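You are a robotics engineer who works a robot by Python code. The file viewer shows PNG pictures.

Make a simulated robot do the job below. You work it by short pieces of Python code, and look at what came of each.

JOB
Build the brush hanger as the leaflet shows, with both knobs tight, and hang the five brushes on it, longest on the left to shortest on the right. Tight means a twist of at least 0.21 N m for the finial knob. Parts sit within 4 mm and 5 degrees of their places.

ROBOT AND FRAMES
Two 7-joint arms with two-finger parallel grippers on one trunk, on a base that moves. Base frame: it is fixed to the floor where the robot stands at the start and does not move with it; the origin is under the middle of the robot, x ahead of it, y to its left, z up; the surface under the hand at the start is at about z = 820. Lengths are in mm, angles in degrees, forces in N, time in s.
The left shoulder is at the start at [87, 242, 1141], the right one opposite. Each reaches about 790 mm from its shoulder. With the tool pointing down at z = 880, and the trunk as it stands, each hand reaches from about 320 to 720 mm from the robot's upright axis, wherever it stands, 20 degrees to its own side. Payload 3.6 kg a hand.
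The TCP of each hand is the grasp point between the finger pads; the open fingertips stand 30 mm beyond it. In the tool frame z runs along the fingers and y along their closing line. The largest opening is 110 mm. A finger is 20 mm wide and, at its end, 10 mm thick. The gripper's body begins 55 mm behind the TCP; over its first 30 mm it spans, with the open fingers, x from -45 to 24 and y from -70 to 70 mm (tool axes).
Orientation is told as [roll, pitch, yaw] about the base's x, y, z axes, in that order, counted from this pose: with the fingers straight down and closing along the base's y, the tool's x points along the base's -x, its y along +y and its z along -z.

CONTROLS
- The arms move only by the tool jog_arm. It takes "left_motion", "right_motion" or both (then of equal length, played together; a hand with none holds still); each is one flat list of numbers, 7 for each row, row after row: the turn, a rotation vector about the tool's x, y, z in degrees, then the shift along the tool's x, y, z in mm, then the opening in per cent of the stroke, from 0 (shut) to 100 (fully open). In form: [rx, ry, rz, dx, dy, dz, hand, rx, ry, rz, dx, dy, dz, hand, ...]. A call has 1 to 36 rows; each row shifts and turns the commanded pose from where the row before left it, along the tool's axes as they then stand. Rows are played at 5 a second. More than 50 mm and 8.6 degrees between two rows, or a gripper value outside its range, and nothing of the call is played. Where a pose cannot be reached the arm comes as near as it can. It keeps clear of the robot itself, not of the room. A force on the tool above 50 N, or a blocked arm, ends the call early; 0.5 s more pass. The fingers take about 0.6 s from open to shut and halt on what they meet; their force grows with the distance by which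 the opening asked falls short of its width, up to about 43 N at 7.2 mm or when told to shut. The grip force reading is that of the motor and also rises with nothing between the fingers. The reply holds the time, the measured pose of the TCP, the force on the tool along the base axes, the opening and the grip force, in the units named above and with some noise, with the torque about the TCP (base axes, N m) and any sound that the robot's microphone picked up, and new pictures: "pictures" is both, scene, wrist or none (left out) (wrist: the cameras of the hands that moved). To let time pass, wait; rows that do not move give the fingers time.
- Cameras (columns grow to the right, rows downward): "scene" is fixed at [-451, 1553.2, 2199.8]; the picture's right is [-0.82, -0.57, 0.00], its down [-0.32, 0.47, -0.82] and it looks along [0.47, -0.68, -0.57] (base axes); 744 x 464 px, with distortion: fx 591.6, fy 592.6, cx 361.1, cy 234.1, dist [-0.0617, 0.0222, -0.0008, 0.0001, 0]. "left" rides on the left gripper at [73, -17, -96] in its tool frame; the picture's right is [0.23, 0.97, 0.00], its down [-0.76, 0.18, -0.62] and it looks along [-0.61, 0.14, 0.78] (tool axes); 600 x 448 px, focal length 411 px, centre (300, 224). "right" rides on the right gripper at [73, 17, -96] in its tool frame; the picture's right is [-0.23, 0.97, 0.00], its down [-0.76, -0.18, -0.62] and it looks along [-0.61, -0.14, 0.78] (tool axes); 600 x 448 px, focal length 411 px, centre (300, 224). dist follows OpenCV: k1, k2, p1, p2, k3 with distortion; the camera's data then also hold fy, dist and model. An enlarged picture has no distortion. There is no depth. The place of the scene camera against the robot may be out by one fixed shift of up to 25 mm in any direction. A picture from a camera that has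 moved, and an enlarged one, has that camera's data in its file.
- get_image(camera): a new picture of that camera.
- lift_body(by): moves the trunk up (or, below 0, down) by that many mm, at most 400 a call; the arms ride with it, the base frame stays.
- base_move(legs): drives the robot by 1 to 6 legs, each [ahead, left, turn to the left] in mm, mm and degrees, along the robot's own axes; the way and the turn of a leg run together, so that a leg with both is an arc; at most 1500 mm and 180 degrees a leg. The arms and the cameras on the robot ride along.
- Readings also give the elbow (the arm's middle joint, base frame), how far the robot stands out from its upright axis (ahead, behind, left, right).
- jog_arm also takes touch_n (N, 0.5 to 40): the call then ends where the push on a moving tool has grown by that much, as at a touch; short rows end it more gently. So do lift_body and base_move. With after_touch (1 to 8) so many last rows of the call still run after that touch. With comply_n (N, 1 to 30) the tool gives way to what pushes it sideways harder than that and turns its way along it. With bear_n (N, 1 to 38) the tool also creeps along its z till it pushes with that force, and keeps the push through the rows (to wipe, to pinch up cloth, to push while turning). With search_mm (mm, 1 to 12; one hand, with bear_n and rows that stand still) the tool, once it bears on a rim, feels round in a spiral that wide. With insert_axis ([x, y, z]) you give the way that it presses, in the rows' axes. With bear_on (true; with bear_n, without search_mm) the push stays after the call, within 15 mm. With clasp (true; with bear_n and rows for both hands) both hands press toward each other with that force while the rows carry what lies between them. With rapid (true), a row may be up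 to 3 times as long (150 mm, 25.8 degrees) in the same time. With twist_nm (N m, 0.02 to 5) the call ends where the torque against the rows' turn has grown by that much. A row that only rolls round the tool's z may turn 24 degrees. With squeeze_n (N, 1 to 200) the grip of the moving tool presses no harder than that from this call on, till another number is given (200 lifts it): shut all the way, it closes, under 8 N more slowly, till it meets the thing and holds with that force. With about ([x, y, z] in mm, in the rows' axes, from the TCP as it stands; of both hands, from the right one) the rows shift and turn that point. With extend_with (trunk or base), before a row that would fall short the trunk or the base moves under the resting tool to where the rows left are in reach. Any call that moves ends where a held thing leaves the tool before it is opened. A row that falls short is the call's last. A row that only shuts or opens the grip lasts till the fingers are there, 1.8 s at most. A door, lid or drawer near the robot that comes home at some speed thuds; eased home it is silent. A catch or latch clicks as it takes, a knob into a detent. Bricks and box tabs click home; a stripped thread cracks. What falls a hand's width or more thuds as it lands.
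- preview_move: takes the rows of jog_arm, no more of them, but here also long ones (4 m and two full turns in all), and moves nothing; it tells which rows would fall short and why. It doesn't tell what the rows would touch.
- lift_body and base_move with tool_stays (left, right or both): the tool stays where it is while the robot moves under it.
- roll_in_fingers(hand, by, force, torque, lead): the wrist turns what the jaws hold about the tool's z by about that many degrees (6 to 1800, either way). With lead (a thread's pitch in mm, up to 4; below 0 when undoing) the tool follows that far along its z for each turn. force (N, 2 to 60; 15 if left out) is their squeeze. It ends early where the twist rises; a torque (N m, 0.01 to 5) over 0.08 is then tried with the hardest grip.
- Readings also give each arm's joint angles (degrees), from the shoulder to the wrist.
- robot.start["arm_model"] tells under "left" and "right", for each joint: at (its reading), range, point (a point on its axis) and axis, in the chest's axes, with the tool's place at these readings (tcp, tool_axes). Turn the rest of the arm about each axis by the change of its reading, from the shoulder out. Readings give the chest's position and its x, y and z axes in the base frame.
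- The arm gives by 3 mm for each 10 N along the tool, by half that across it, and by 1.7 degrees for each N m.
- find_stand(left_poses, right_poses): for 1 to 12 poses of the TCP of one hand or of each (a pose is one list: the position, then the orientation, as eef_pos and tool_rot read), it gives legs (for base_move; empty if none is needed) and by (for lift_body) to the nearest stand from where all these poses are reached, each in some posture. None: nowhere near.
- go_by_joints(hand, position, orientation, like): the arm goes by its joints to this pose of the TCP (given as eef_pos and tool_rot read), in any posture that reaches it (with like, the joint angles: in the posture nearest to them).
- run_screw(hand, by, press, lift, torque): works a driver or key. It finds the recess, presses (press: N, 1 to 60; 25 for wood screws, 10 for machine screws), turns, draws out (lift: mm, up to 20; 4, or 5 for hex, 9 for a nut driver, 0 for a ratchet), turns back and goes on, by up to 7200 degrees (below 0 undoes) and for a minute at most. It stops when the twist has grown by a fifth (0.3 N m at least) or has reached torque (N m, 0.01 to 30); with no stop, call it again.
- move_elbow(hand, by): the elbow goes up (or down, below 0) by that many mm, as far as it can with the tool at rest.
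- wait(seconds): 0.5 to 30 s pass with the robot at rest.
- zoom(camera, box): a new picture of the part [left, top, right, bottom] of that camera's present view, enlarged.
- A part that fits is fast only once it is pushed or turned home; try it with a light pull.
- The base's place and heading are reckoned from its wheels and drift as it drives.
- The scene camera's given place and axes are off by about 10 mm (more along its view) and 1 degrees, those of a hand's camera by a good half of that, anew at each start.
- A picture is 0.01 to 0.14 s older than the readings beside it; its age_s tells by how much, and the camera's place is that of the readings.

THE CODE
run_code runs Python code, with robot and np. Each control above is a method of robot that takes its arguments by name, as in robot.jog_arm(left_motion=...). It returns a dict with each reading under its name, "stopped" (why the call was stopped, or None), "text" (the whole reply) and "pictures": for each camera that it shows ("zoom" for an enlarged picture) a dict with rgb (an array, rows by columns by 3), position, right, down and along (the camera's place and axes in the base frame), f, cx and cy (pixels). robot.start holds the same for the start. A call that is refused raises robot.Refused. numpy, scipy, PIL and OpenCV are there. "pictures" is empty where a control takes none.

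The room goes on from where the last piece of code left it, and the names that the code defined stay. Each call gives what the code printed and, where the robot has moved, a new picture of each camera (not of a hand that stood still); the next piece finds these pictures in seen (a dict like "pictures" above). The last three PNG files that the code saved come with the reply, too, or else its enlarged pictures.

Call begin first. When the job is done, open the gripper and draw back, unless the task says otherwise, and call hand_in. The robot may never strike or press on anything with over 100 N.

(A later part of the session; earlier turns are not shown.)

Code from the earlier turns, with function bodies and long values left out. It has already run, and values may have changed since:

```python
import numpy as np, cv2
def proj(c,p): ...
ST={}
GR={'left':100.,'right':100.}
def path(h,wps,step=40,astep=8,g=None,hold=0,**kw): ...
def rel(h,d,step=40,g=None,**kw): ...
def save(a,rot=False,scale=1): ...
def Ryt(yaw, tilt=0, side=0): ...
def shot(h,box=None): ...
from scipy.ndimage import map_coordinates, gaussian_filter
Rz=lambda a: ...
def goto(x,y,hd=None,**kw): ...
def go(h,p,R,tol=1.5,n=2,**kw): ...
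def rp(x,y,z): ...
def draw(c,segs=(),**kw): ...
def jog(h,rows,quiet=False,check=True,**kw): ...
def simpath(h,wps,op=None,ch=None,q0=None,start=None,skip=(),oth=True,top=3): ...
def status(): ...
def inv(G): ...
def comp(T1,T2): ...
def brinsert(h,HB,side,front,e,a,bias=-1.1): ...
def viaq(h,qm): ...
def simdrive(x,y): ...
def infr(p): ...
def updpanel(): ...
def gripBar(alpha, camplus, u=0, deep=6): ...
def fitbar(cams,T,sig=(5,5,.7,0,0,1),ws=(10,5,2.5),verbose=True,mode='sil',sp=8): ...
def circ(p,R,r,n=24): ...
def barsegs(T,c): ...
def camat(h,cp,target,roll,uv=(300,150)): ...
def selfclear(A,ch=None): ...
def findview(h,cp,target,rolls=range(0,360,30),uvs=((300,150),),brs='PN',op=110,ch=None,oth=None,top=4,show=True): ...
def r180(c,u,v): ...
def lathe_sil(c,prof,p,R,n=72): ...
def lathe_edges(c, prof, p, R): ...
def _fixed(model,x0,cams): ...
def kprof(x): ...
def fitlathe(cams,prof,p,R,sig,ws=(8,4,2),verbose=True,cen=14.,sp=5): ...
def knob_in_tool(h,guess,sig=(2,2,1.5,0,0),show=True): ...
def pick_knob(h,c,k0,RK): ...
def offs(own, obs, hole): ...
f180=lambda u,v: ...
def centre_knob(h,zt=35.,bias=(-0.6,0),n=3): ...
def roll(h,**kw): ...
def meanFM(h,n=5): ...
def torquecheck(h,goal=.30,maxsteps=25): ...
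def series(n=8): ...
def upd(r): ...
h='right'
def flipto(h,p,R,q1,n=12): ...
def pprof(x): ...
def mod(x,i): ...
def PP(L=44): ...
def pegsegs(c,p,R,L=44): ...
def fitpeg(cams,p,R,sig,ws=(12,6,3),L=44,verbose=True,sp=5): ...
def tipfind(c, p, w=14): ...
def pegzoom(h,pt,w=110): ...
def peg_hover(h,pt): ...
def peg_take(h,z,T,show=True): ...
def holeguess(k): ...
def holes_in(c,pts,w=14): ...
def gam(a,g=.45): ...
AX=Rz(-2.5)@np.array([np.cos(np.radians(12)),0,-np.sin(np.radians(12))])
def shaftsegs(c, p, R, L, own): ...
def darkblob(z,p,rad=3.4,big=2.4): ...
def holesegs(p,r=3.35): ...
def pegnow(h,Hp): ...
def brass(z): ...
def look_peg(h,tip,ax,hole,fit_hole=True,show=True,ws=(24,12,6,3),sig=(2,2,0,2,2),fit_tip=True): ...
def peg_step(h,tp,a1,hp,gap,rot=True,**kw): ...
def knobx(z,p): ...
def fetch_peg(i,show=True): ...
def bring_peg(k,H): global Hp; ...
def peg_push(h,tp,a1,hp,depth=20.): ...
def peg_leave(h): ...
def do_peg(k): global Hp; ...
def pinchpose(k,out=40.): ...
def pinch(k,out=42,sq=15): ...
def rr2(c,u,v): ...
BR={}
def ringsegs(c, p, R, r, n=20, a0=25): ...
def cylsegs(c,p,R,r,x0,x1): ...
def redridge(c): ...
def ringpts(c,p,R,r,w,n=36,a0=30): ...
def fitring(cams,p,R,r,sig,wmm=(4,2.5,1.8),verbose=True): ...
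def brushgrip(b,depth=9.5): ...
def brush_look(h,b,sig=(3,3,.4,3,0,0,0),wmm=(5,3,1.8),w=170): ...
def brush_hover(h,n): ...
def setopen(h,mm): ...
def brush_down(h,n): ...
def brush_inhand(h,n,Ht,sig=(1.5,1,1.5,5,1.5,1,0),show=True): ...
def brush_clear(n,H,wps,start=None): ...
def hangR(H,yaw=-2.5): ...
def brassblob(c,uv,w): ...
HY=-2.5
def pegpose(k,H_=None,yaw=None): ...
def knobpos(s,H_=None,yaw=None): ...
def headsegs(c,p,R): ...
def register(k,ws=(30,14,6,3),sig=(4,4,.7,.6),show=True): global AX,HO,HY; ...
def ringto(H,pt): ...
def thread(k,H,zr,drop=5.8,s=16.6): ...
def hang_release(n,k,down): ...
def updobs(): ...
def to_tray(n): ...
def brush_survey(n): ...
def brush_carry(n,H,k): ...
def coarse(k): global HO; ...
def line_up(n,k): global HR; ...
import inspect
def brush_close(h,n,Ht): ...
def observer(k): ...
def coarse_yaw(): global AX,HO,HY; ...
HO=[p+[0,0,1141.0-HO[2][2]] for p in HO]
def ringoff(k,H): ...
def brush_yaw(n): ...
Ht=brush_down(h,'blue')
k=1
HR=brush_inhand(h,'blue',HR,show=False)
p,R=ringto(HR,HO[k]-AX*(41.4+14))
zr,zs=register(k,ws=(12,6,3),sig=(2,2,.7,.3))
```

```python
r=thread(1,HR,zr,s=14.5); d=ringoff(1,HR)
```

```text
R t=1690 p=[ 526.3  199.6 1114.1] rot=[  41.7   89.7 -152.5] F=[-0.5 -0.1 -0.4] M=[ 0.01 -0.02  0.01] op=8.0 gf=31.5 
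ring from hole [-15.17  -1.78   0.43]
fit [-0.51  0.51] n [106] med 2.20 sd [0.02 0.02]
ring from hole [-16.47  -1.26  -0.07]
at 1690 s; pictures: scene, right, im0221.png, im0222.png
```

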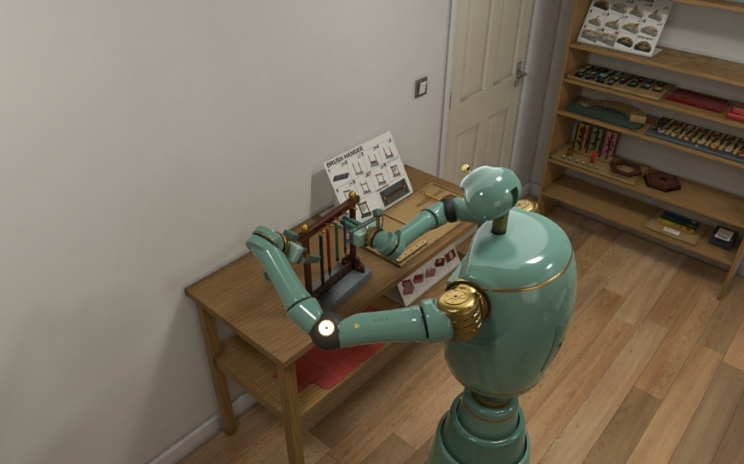

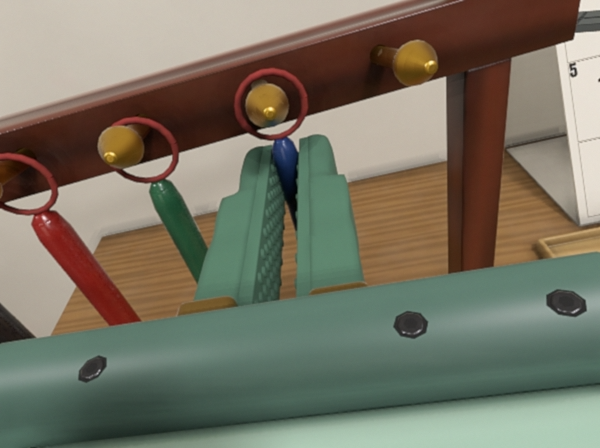

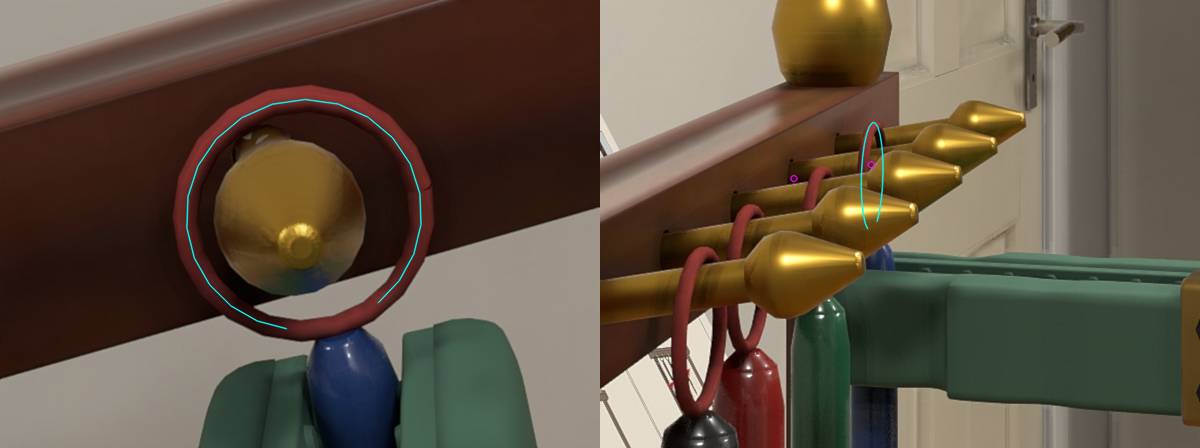

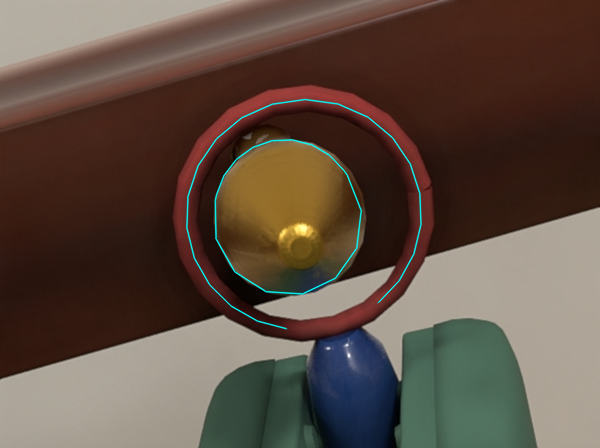

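```python
rel(h,[0.6,1.1,0],step=.7,touch_n=1.5,hold=2)
d=ringoff(1,HR)
hang_release('blue',1,3.1+d[2]); BR['blue']['done']=True
status()
```

```text
R t=1691 p=[ 526.4  202.  1116.5] rot=[  40.9   89.5 -153.1] F=[-0.1  0.4  0.1] M=[-0.03 -0.02  0.01] op=8.0 gf=31.7 
fit [-0.26  0.89] n [106] med 1.54 sd [0.01 0.01]
ring from hole [-15.13   1.06   0.32]
R t=1692 p=[ 526.5  202.8 1113.2] rot=[  41.1   89.6 -153. ] F=[ 0.8 -0.4  0. ] M=[ 0.   -0.01  0.01] op=8.0 gf=31.4 
R t=1697 p=[ 468.8  217.2 1110.2] rot=[  35.2   89.6 -158.8] F=[ 0.3 -0.3  1.1] M=[0.02 0.   0.02] op=20.1 gf=0.1 
L t=1697 p=[ 506.2  505.5 1205.9] rot=[  16.8  -50.6 -106.7] F=[-0.3 -0.4  1.3] M=[0.   0.01 0.  ] op=110.0 gf=0.0 
   J left [  82.9   37.3  -47.8   70.6 -102.2  105.5   81.7] elbow [247.3, 735.7, 1198.2]
   clear [(78, 'fing', 'knobL'), (86, 'fing', 'postL'), (98, 'fing', 'bar')]
R t=1697 p=[ 468.8  217.2 1110.2] rot=[  35.2   89.6 -158.8] F=[ 0.3 -0.3  1.1] M=[0.02 0.   0.02] op=20.1 gf=0.1 
   J right [  66.6   24.6  -83.3  115.3   17.9 -127.5  -50.6] elbow [247.5, -23.7, 1095.3]
   clear [(29, 'fing', 'pegrow'), (39, 'fing', 'brushes'), (62, 'fing', 'bar')]
   arms [(199, 'fing', 'body'), (214, 'fing', 'wrist')] robot [-74.1, 317.2, 0.2] [-33.4, 319.9, 1239.1]
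at 1697 s; pictures: scene, right, im0223.png, im0224.png
```

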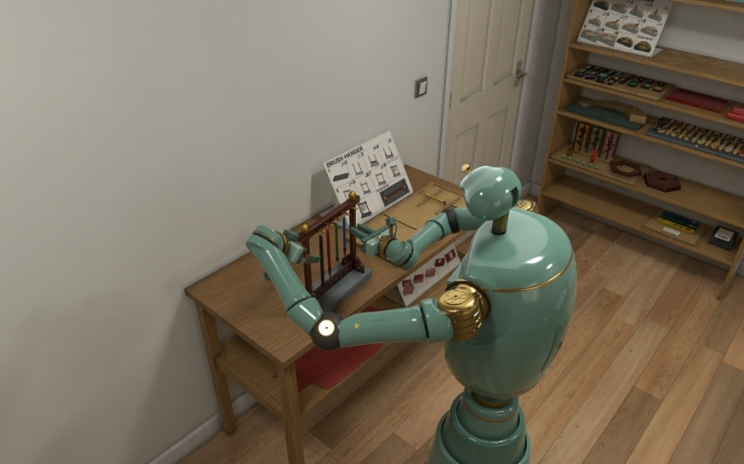

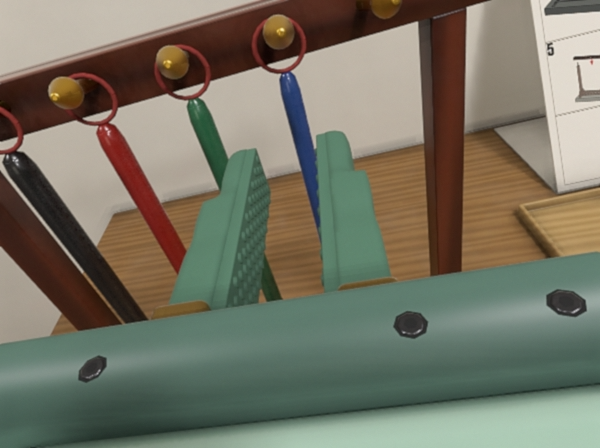

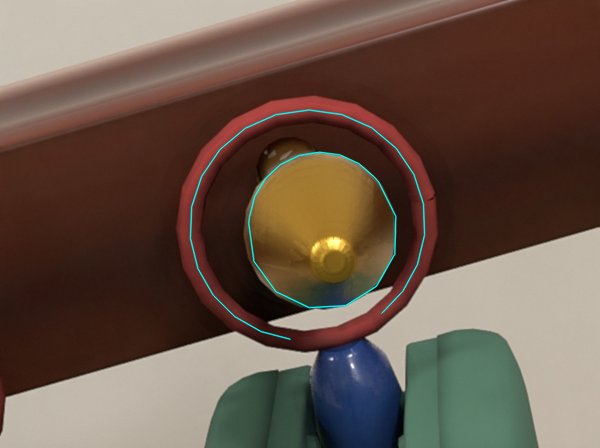

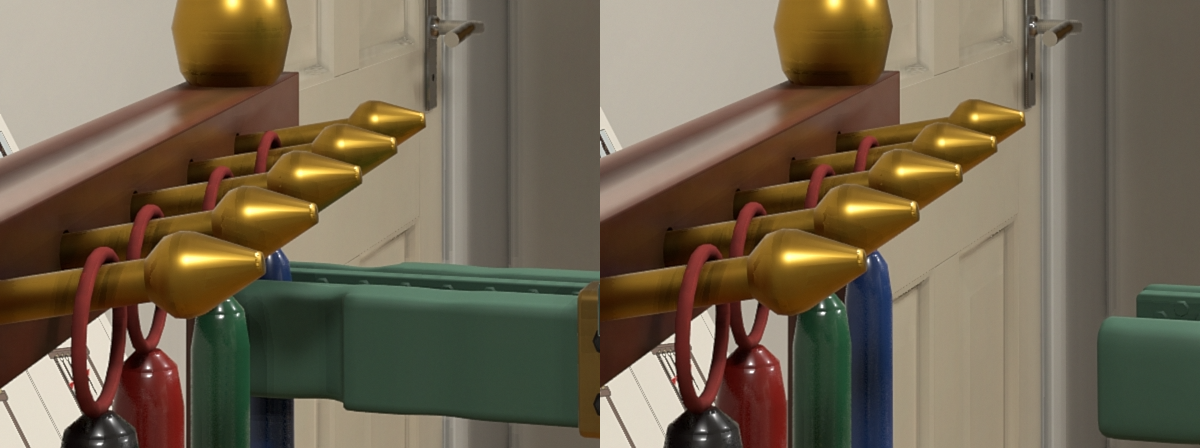

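```python
to_tray('yellow')
b=BR['yellow']; pg,Rg=brushgrip(b); wps=[(pg+[15,0,110],Rg)]; simpath(h,wps,op=24); path(h,wps,hold=2,quiet=True); setopen(h,60)
c=shot(h); g=redridge(c); a=np.radians(np.arange(-150,151,12)); best=(-1,0,0); gs=cv2.GaussianBlur(g,(0,0),.8)
P=b['p']+np.c_[10.4*np.cos(a),10.4*np.sin(a),0*a]@b['R'].T; Pi=b['p']+np.c_[6.5*np.cos(a),6.5*np.sin(a),0*a]@b['R'].T
f=lambda Q:map_coordinates(gs,proj(c,Q)[:,::-1].T,order=1,mode='constant').mean()
for dx in np.arange(-16,16.1,.5):
    for dy in np.arange(-16,16.1,.5):
        s=f(P+[dx,dy,0])-f(Pi+[dx,dy,0])
        if s>best[0]: best=(s,dx,dy)
print(best); b['p']=b['p']+[best[1],best[2],0]
save(draw(c,ringsegs(c,b['p'],b['R'],10.4),scale=1.5))
bb=brush_yaw('yellow'); status()
```

```text
sim left err 0.000 margin 40 q [ 78.  91. -64. 104. -72.  97.  66.] [(95, 'fing', 'knobL'), (102, 'fing', 'postL'), (116, 'fing', 'bar')]
sim right err 0.000 margin 6 q [  82.   54.  -74.  129.   88. -110.  -69.] [(41, 'fing', 'pegrow'), (56, 'fing', 'brushes'), (78, 'fing', 'postR')]
drive [-80.5, 322.8, 0.1] None t 1702.2
simdrive [(116, 'right', 'fing', 'brushes'), (118, 'right', 'cam', 'pegrow'), (125, 'right', 'fing', 'pegrow')]
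drive [-80.5, -247.4, -0.4] None t 1706.0
simdrive [(77, 'left', 'fing', 'pegrow'), (78, 'left', 'body', 'pegrow'), (95, 'left', 'fing', 'brushes')]
drive [-3.6, -264.0, 0.0] None t 1707.6
sim right err 0.000 margin 23 q [  80.   30.  -73.   60.  109. -110. -106.] [(109, 'cam', 'leaflet'), (117, 'fing', 'table'), (120, 'fing', 'leaflet')]
(np.float32(0.18608204), np.float64(-5.5), np.float64(-2.0))
(np.float64(135.3555767655774), np.float64(0.25), np.float64(-0.19999999999999662))
L t=1710 p=[ 376.4  110.6 1150.1] rot=[  14.1  -46.2 -103.4] F=[ 0.2 -0.3 -0.6] M=[ 0.    0.   -0.02] op=110.0 gf=0.1 
   J left [ 48.   91.5 -35.5 104.2 -71.1  96.2  65.3] elbow [74.8, 285.1, 1247.4]
   clear [(76, 'fing', 'pegrow'), (77, 'body', 'pegrow'), (93, 'fing', 'brushes')]
R t=1710 p=[ 597.8 -527.4  965.5] rot=[ -0.1   0.2 169.2] F=[0.3 0.1 0.3] M=[ 0.04 -0.03  0.  ] op=60.1 gf=0.2 
   J right [  77.3   29.   -68.6   59.9  106.3 -111.9 -105.3] elbow [328.1, -634.7, 1156.5]
   clear [(108, 'cam', 'leaflet'), (115, 'fing', 'table'), (116, 'fing', 'leaflet')]
   arms [(363, 'upper', 'upper'), (563, 'upper', 'fore')] robot [-3.8, -264.0, 0.0] [35.9, -266.4, 1238.9]
at 1710 s; pictures: scene, right, left, im0225.png, im0226.png
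```

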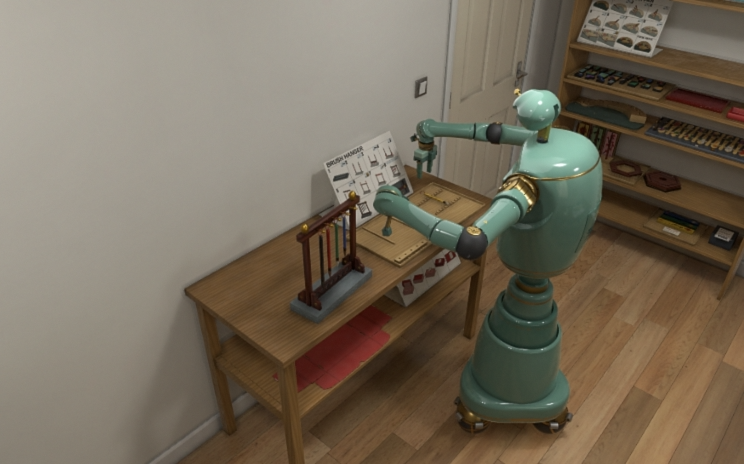

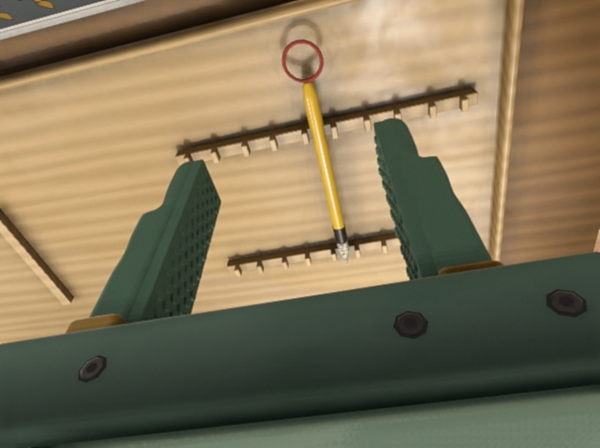

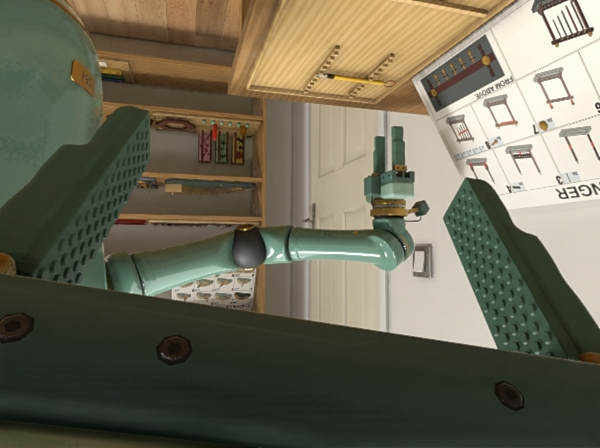

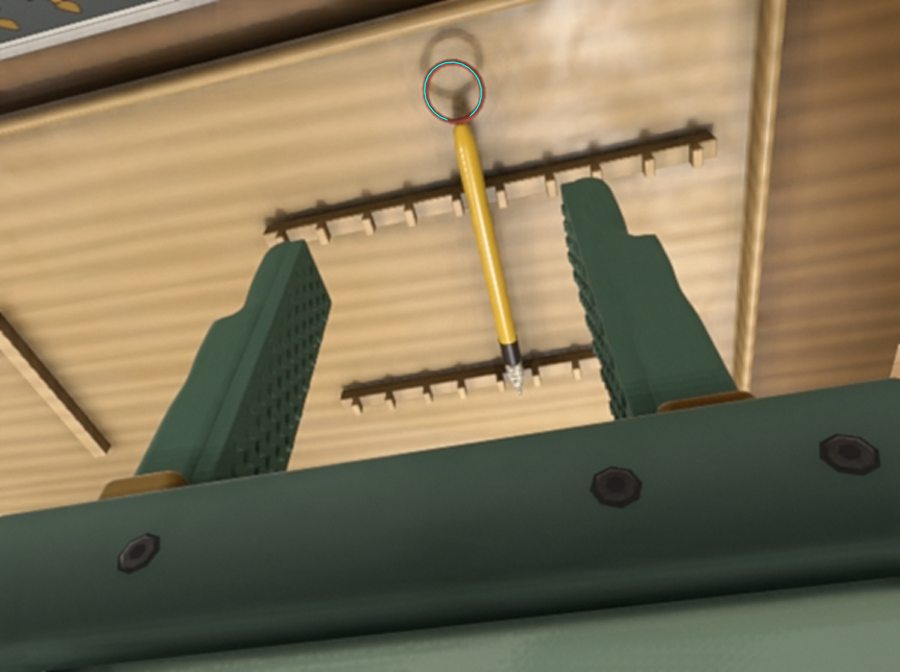

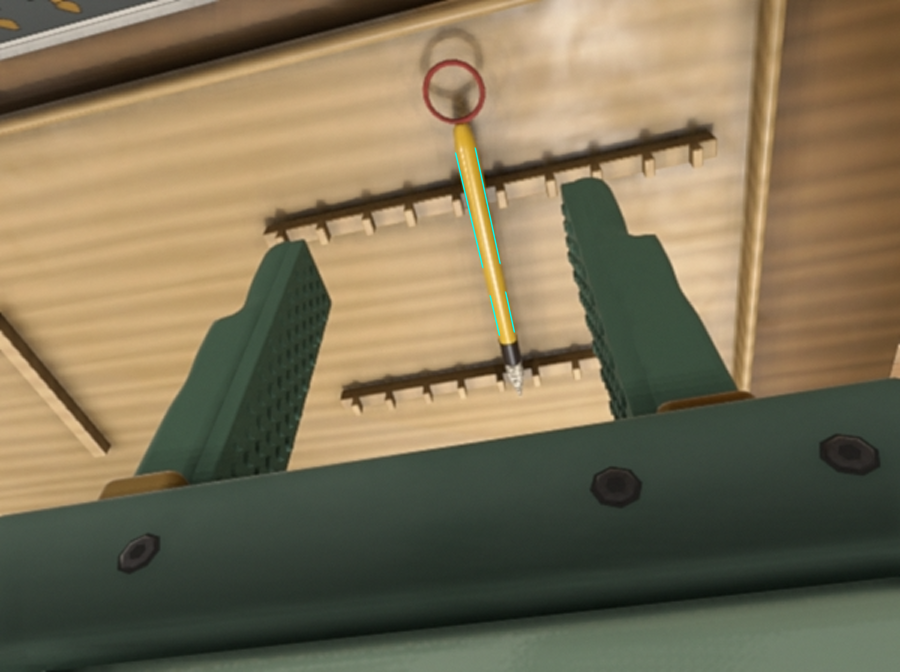

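```python
BR['yellow']['R']=Rz(bb[2])@BR['yellow']['R']
z=brush_hover(h,'yellow'); Ht=brush_down(h,'yellow'); print(Ht)
```

```text
sim right err 0.000 margin 51 q [  65.   28.  -66.   57.   93.  -99. -113.] [(82, 'body', 'table'), (82, 'cam', 'leaflet'), (95, 'fing', 'leaflet')]
  ring [-0.93 -0.09 -0.01  0.35  0.    0.    0.  ] [36] 0.03
  ring [-0.08 -0.02 -0.   -0.03  0.    0.    0.  ] [33] 0.03
  ring [ 0.98  0.45  0.02 -0.08  0.    0.    0.  ] [27] 0.04
to go [  0.91   0.72 -22.57]
R t=1716 p=[ 574.8 -528.   858.4] rot=[ -0.1   0.3 169.2] F=[0.  0.2 0.5] M=[0.02 0.   0.01] op=21.2 gf=0.0 
  ring [ 0.06 -1.21 -0.27 -0.14  0.    0.    0.  ] [24] 0.04
ring in tool [28.74  0.88 22.12]
  ring [0.03 0.41 0.62 0.56 0.   0.   0.  ] [26] 0.04
ring in tool [28.25 -0.53 22.18]
(array([28.25, -0.53, 22.18]), array([[ 1.  ,  0.  , -0.  ],
       [ 0.  , -0.99, -0.15],
       [-0.  ,  0.15, -0.99]]))
at 1716 s; pictures: scene, right, im0227.png, im0228.png
```

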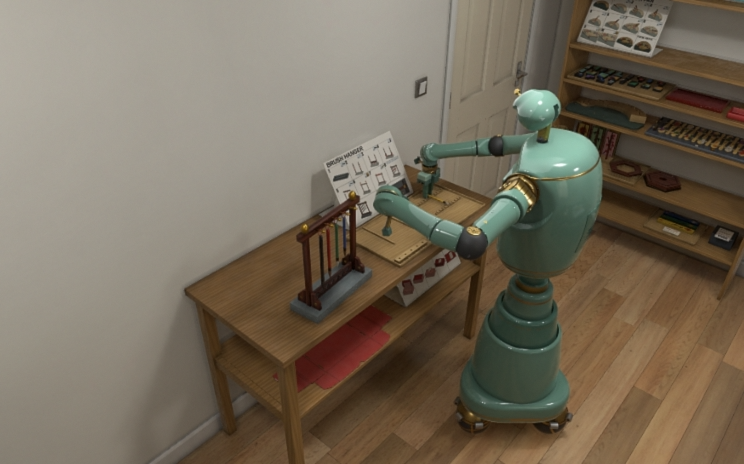

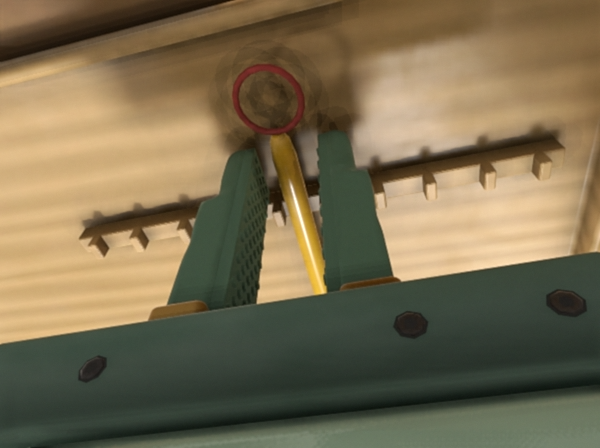

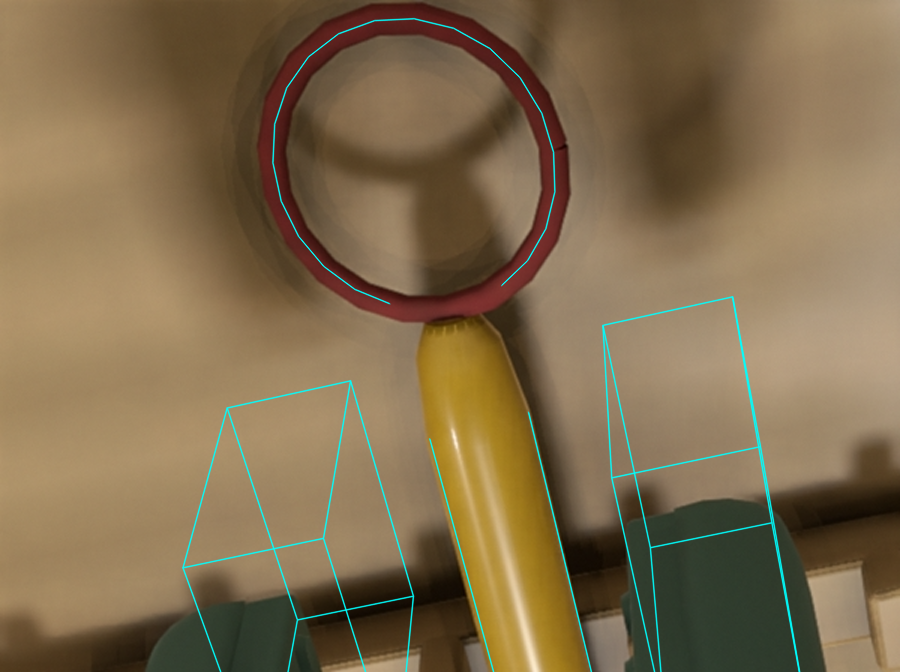

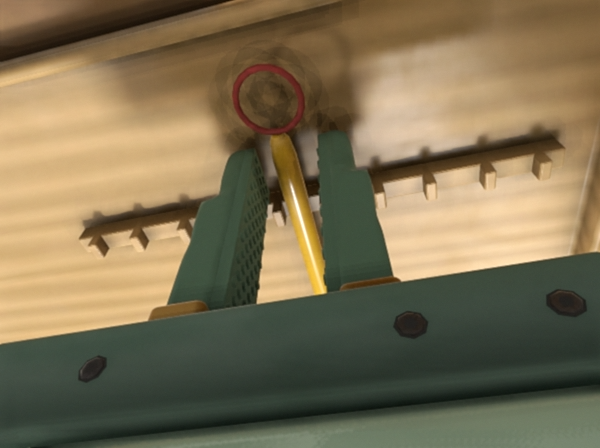

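```python
jog(h,[[0,0,0,0,-.2,1.5,GR[h]]]+[[0]*6+[GR[h]]]*2,quiet=True,touch_n=3)
z,b=brush_look(h,BR['yellow'],sig=(2,2,1,2,0,0,0)); Ht=comp(inv((z['tp'],z['tR'])),(b['p'],b['R'])); print(Ht[0])
HR=brush_close(h,'yellow',Ht); print(HR); print(hangR(HR,HY))
```

```text
ring [-0.31  0.65 -0.21 -0.43  0.    0.    0.  ] [26] 0.04
[29.24  0.01 20.49]
R t=1719 p=[ 575.1 -526.8  857.9] rot=[  0.    0.1 169.3] F=[ 0.6  0.7 -0.4] M=[-0.01 -0.01  0.01] op=6.7 gf=32.0 
R t=1720 p=[ 576.3 -526.3  877.6] rot=[  0.    0.2 169.3] F=[ 0.   0.4 -0.4] M=[ 0.03 -0.02 -0.03] op=6.7 gf=32.4 
R t=1722 p=[ 578.1 -529.5  958.2] rot=[ -0.1   0.2 169.3] F=[0.4 0.5 0. ] M=[ 0.02 -0.01 -0.02] op=6.7 gf=32.3 
  ring [-0.6  -0.04  0.19  0.41 -0.13 -0.    0.  ] [36] 0.03
in hand [28.64  0.01 20.29] axis [ 1. -0. -0.] normal [-0.   -0.15 -0.99]
(array([28.64,  0.01, 20.29]), array([[ 1.  ,  0.  , -0.  ],
       [-0.  , -0.99, -0.15],
       [-0.  ,  0.15, -0.99]]))
[[ 0.    0.07  1.  ]
 [ 0.   -1.    0.07]
 [ 1.   -0.   -0.  ]]
at 1722 s; pictures: scene, right, im0229.png
```

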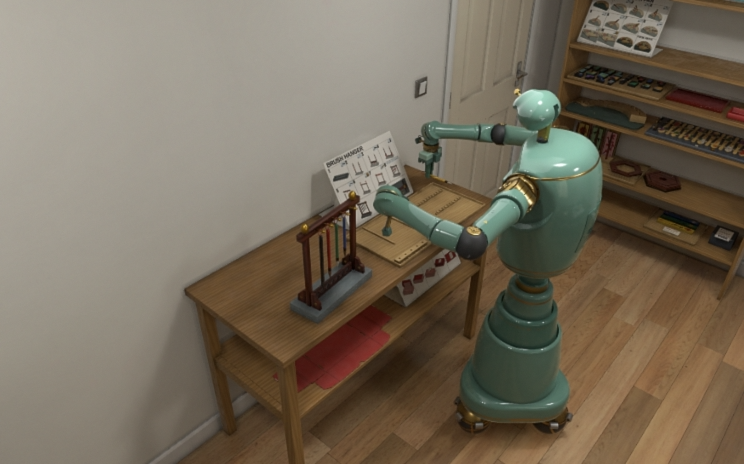

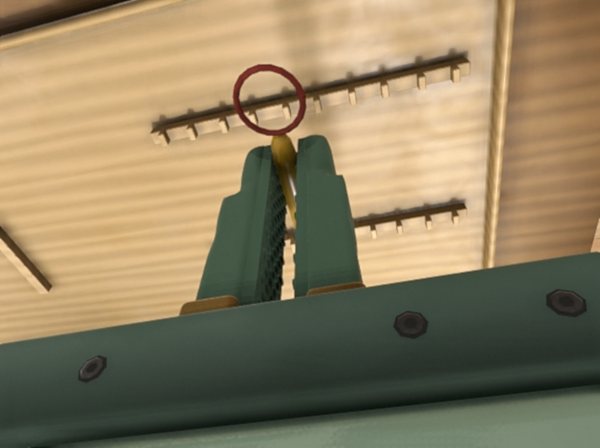

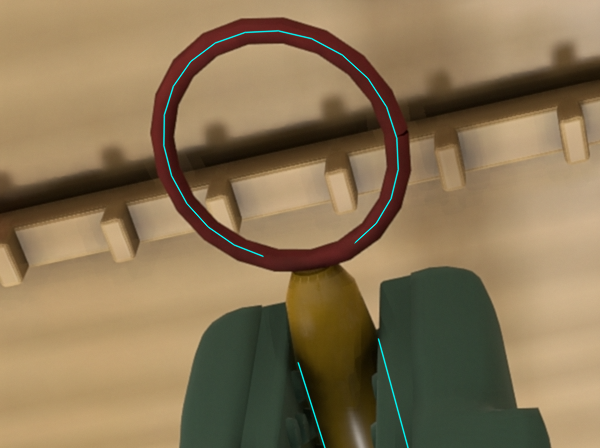

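```python
X,Y,_=ST['robot x, y, heading']; rel(h,[-20,0,50],quiet=True); goto(-95,Y)
RH=hangR(HR,HY)
for yy in(-130,-150,-170):
    wps=[(rp(530,-230,1060),Ryt(175,25)),(rp(505,-190,1120),Ryt(180,60)),(rp(495,yy,1125),RH)]
    simpath(h,wps+[(rp(600,yy,1115),RH)]); print(brush_clear('yellow',HR,wps))
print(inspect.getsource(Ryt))
```

```text
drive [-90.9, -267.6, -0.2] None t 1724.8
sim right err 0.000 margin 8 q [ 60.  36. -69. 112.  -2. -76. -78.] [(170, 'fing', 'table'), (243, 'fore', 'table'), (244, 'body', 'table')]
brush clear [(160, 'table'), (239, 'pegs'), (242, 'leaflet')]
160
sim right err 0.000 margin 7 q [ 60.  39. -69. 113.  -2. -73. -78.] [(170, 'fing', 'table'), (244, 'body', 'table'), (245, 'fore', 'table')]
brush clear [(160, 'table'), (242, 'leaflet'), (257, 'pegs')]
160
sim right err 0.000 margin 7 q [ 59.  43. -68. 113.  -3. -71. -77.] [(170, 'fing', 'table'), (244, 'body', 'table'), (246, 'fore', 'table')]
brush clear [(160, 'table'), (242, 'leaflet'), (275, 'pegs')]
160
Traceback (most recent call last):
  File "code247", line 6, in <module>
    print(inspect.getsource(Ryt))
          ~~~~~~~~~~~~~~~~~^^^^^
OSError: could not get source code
at 1725 s; pictures: scene, right, left
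```

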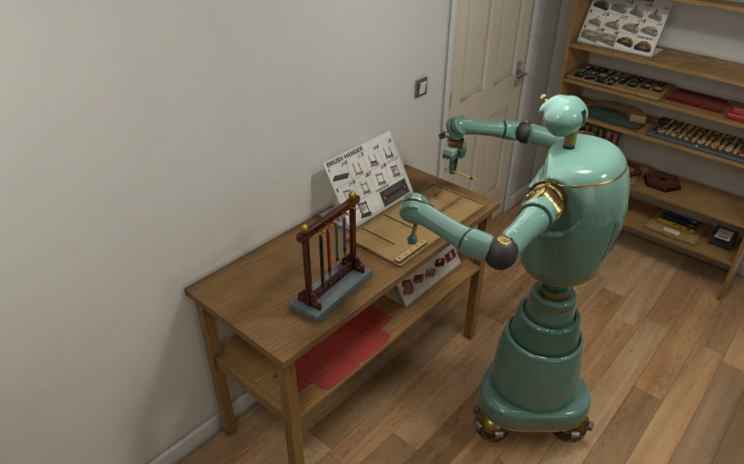

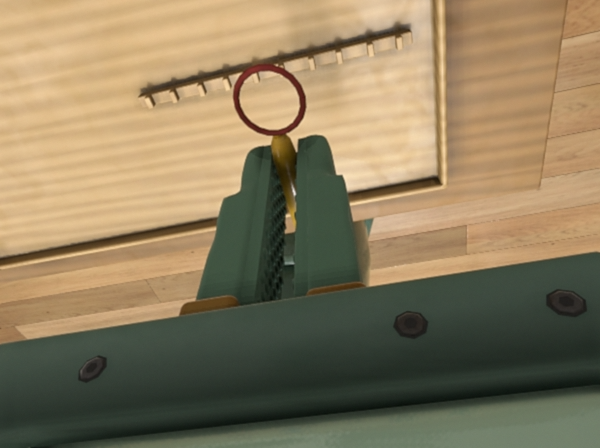

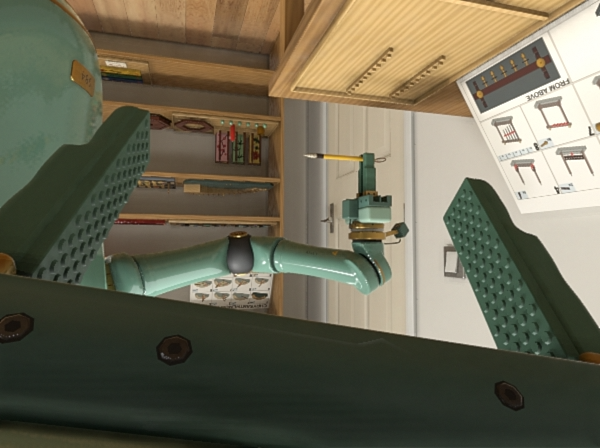

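```python
wps=[(rp(530,-230,1060),Ryt(175,25)),(rp(510,-190,1120),Ryt(180,60)),(rp(502,-130,1125),RH)]
simpath(h,wps); path(h,wps,quiet=True)
k=0; yt=HO[k][1]+128
assert simdrive(-95,yt)>35; goto(-95,yt,0)
assert simdrive(-70,yt)>25; goto(-70,yt)
observer(k); coarse(k); coarse_yaw(); coarse(k); zr,zs=register(k,ws=(12,6,3),sig=(3,3,.7,.4)); print(HO[k],HY); status()
```

```text
sim right err 0.000 margin 9 q [ 58.  42. -75. 133.   3. -97. -71.] [(170, 'fing', 'table'), (244, 'body', 'table'), (260, 'upper', 'table')]
simdrive [(80, 'right', 'fing', 'pegrow'), (97, 'right', 'fing', 'brushes'), (110, 'right', 'fing', 'knobR')]
drive [-102.8, 276.9, 0.1] None t 1731.9
simdrive [(54, 'right', 'fing', 'pegrow'), (70, 'right', 'fing', 'brushes'), (83, 'right', 'fing', 'knobR')]
drive [-70.1, 283.6, 0.2] None t 1733.3
sim left err 0.000 margin 42 q [ 97.  45. -74.  67. -78.  97.  75.] [(75, 'fing', 'knobL'), (85, 'fing', 'postL'), (98, 'fing', 'bar')]
coarse 4.0 -3.0
-1 [ 570.33  107.96 1149.89] -2.625 0.9208952
1 [ 591.13  357.09 1149.89] 0.25 0.93302435
HY -5.427935837282421
coarse 1.0 -0.5
fit [-0.48  0.56  0.29  0.12] n [95, 56] med 0.51 sd [0.05 0.03 0.03 0.02]
[ 561.33  149.9  1141.08] -5.312370387311624
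L t=1736 p=[ 504.   503.9 1208.9] rot=[  17.2  -51.3 -107.9] F=[-0.8  0.2  0.3] M=[-0.01 -0.03 -0.01] op=110.0 gf=0.1 
   J left [  83.1   40.3  -46.3   68.2 -102.5  110.9   75.1] elbow [235.1, 708.5, 1197.7]
   clear [(76, 'fing', 'knobL'), (86, 'fing', 'postL'), (100, 'fing', 'bar')]
R t=1736 p=[ 433.9  148.5 1124. ] rot=[-25.2  89.7 159.2] F=[ 0.3 -0.4 -0.7] M=[0.01 0.   0.01] op=6.7 gf=32.0 
   J right [ 61.4  42.6 -78.2 132.8   4.3 -97.7 -67.8] elbow [196.2, -152.2, 1102.0]
   clear [(54, 'fing', 'pegrow'), (70, 'fing', 'brushes'), (83, 'fing', 'knobR')]
   arms [(289, 'fing', 'body'), (316, 'fing', 'fing')] robot [-70.3, 283.6, 0.2] [-32.1, 282.0, 1238.8]
at 1735 s; pictures: scene, right, left, im0230.png
```

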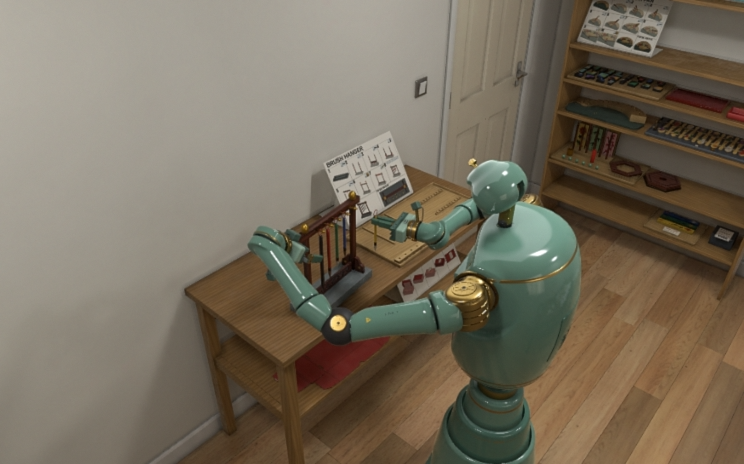

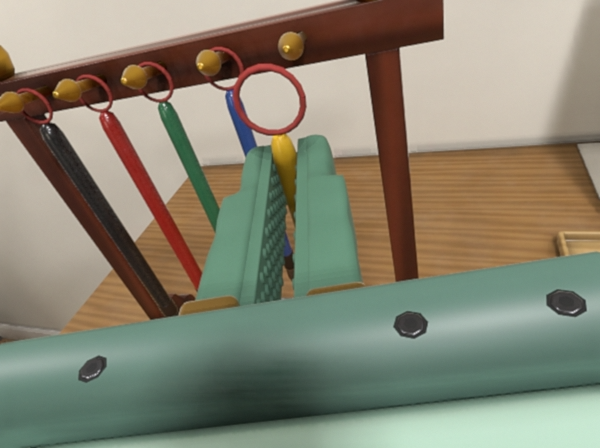

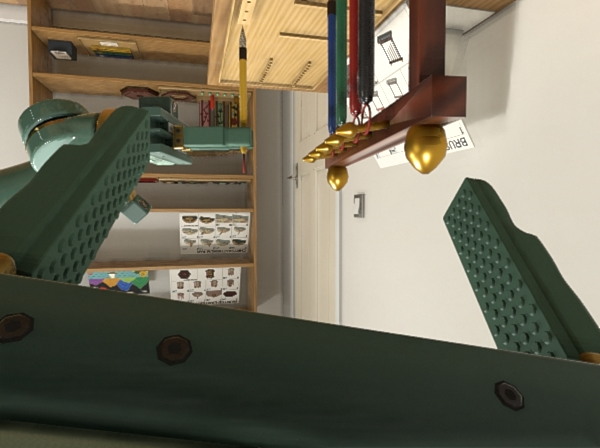

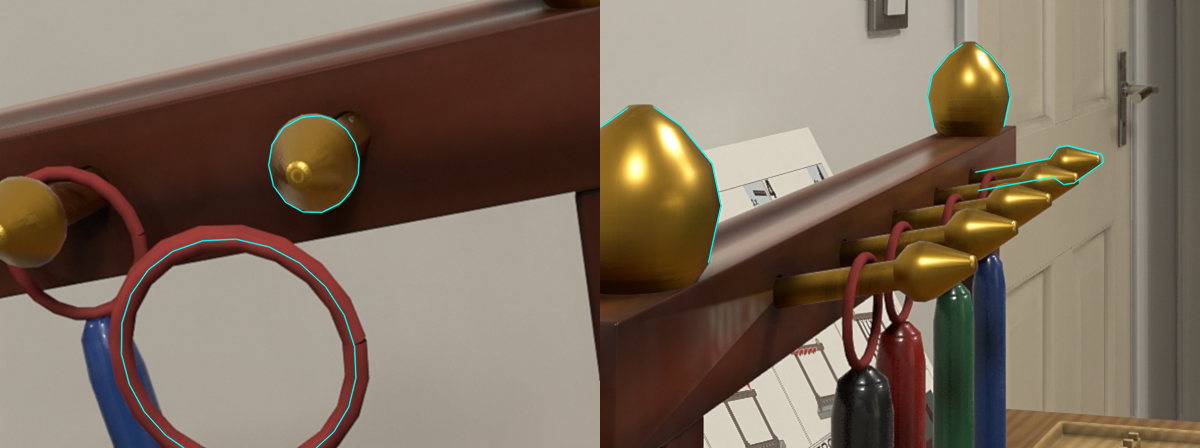

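```python
HR=brush_inhand(h,'yellow',HR,show=False)
p,R=ringto(HR,HO[k]-AX*(41.4+14)); updobs(); simpath(h,[(p,R),ringto(HR,HO[k]-AX*15)],op=19,skip=(('fing','pegrow'),('fing','brushes'))); go(h,p,R,step=8,touch_n=2.5)
zr,zs=register(k,ws=(12,6,3),sig=(2,2,.7,.3)); print(HO[k],HY)
```

```text
ring [-0.26  0.13 -0.52  0.77 -0.7  -0.    0.  ] [28] 0.04
in hand [28.38 -0.04 20.83] axis [ 1.   -0.   -0.01] normal [-0.01 -0.14 -0.99]
sim right err 0.000 margin 17 q [ 60.  36. -69. 113.   0. -80. -77.] [(-6, 'fing', 'postR'), (3, 'fing', 'bar'), (24, 'fing', 'knobR')]
R t=1738 p=[ 486.4  154.6 1124.4] rot=[   9.    89.3 -168.1] F=[ 0.4 -0.8 -0.4] M=[ 0.03  0.01 -0.01] op=6.7 gf=32.0 
fit [-0.18  0.26 -0.21  0.04] n [93, 53] med 0.59 sd [0.04 0.04 0.04 0.01]
[ 561.15  150.17 1140.87] -5.271792777943775
at 1738 s; pictures: scene, right, im0231.png
```

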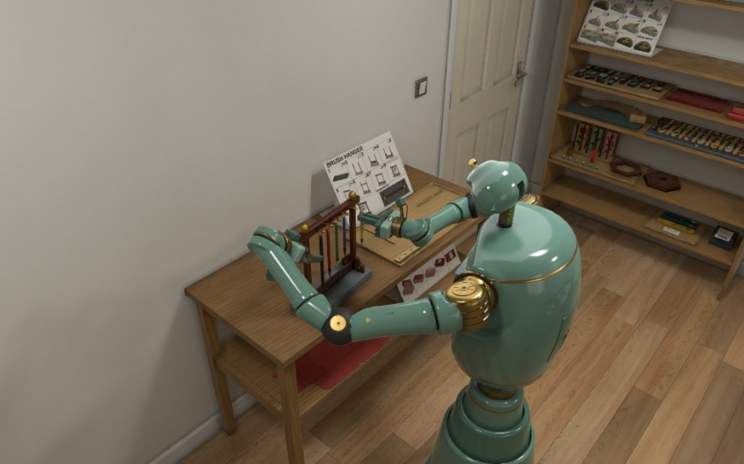

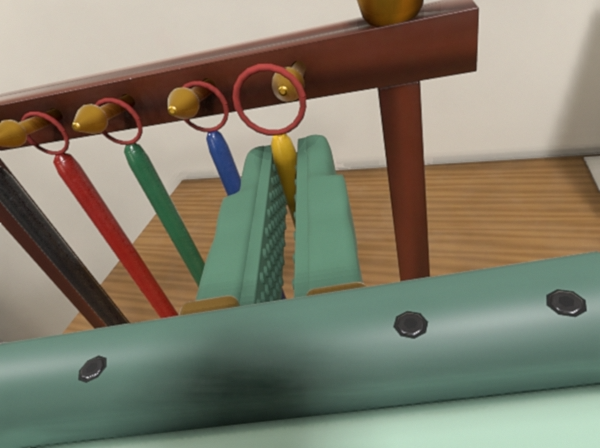

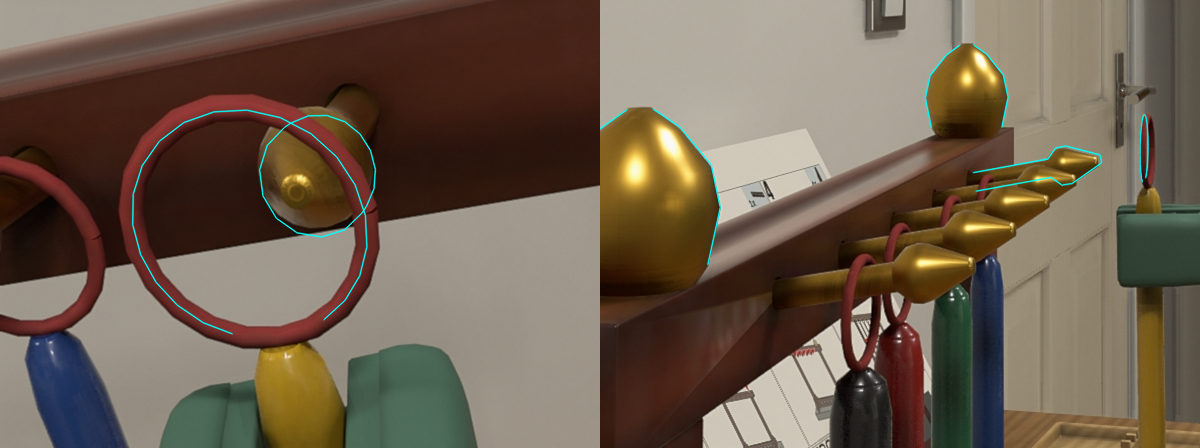

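```python
HR=brush_inhand(h,'yellow',HR,show=False)
HO=[p+[0,.5,0] for p in HO]
r=thread(0,HR,zr,s=14.3); d=ringoff(0,HR)
```

```text
ring [-0.31  0.15 -0.69  1.54 -0.3   0.    0.  ] [28] 0.05
in hand [28.08 -0.08 21.53] axis [ 1.   -0.   -0.02] normal [-0.02 -0.11 -0.99]
R t=1742 p=[ 525.   150.7 1114.8] rot=[-13.   88.9 168.5] F=[-1.   0.2  0.1] M=[ 0.    0.02 -0.04] op=6.7 gf=32.4 
ring from hole [-14.04  -1.2    1.37]
fit [-0.68  0.34] n [111] med 1.37 sd [0.02 0.02]
ring from hole [-15.34  -0.52   1.03]
at 1742 s; pictures: scene, right, im0232.png, im0233.png
```

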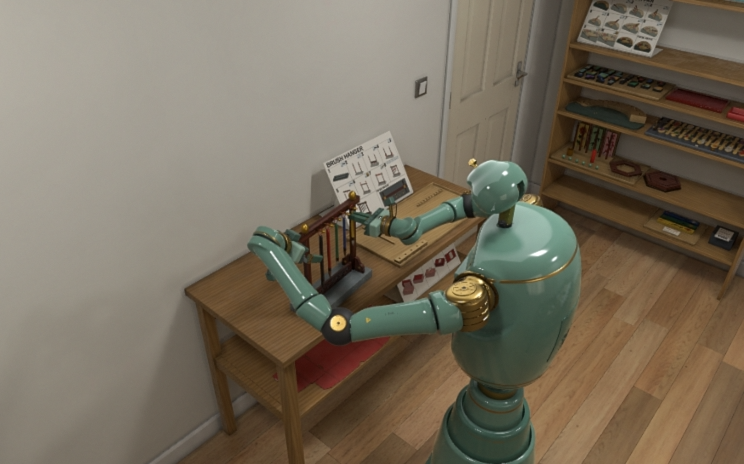

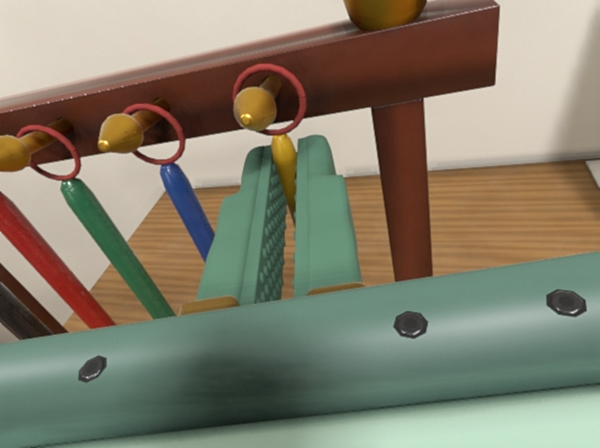

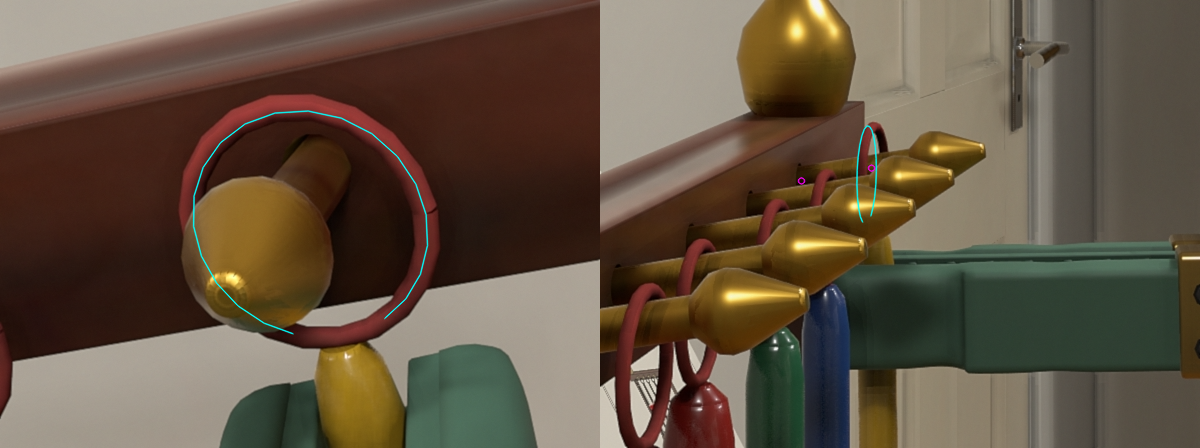

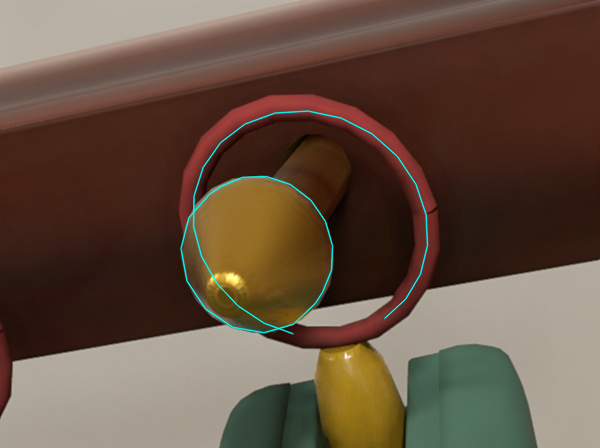

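```python
HR=(np.array([28.64,0,20.3]),HR[1])
rel(h,[1.0,0.3,0],step=.7,touch_n=1.5,hold=2)
d=ringoff(0,HR)
hang_release('yellow',0,3.1+d[2]); BR['yellow']['done']=True
status()
```

```text
R t=1743 p=[ 524.3  150.4 1113.9] rot=[-12.7  88.9 168.6] F=[0.  0.5 0.2] M=[-0.02  0.01  0.  ] op=6.7 gf=31.7 
fit [-0.42 -0.62] n [111] med 2.04 sd [0.02 0.02]
ring from hole [-16.62  -0.83   1.21]
R t=1745 p=[ 524.6  151.7 1111.2] rot=[-12.6  88.9 168.8] F=[ 0.1 -0.5 -0.1] M=[0.   0.   0.01] op=6.7 gf=32.5 
R t=1750 p=[ 465.9  148.9 1110.1] rot=[-18.6  88.6 162.6] F=[ 0.   0.4 -0.3] M=[0.03 0.01 0.  ] op=19.3 gf=0.0 
L t=1750 p=[ 504.6  503.  1208.5] rot=[  17.2  -51.3 -107.9] F=[-0.4  0.3  0.8] M=[ 0.    0.03 -0.02] op=110.0 gf=0.1 
   J left [  83.2   40.3  -46.3   68.  -102.5  111.    75. ] elbow [235.4, 711.1, 1202.2]
   clear [(75, 'fing', 'knobL'), (85, 'fing', 'postL'), (101, 'fing', 'bar')]
R t=1750 p=[ 465.9  148.9 1110.1] rot=[-18.6  88.6 162.6] F=[ 0.   0.4 -0.3] M=[0.03 0.01 0.  ] op=19.3 gf=0.0 
   J right [ 61.3  39.2 -77.1 125.    4.  -96.  -67.5] elbow [204.8, -135.3, 1096.7]
   clear [(31, 'fing', 'pegrow'), (41, 'fing', 'brushes'), (52, 'fing', 'postR')]
   arms [(281, 'fing', 'body'), (307, 'fing', 'wrist')] robot [-70.3, 283.6, 0.2] [-32.2, 282.3, 1238.6]
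at 1750 s; pictures: scene, right, im0234.png, im0235.png
```

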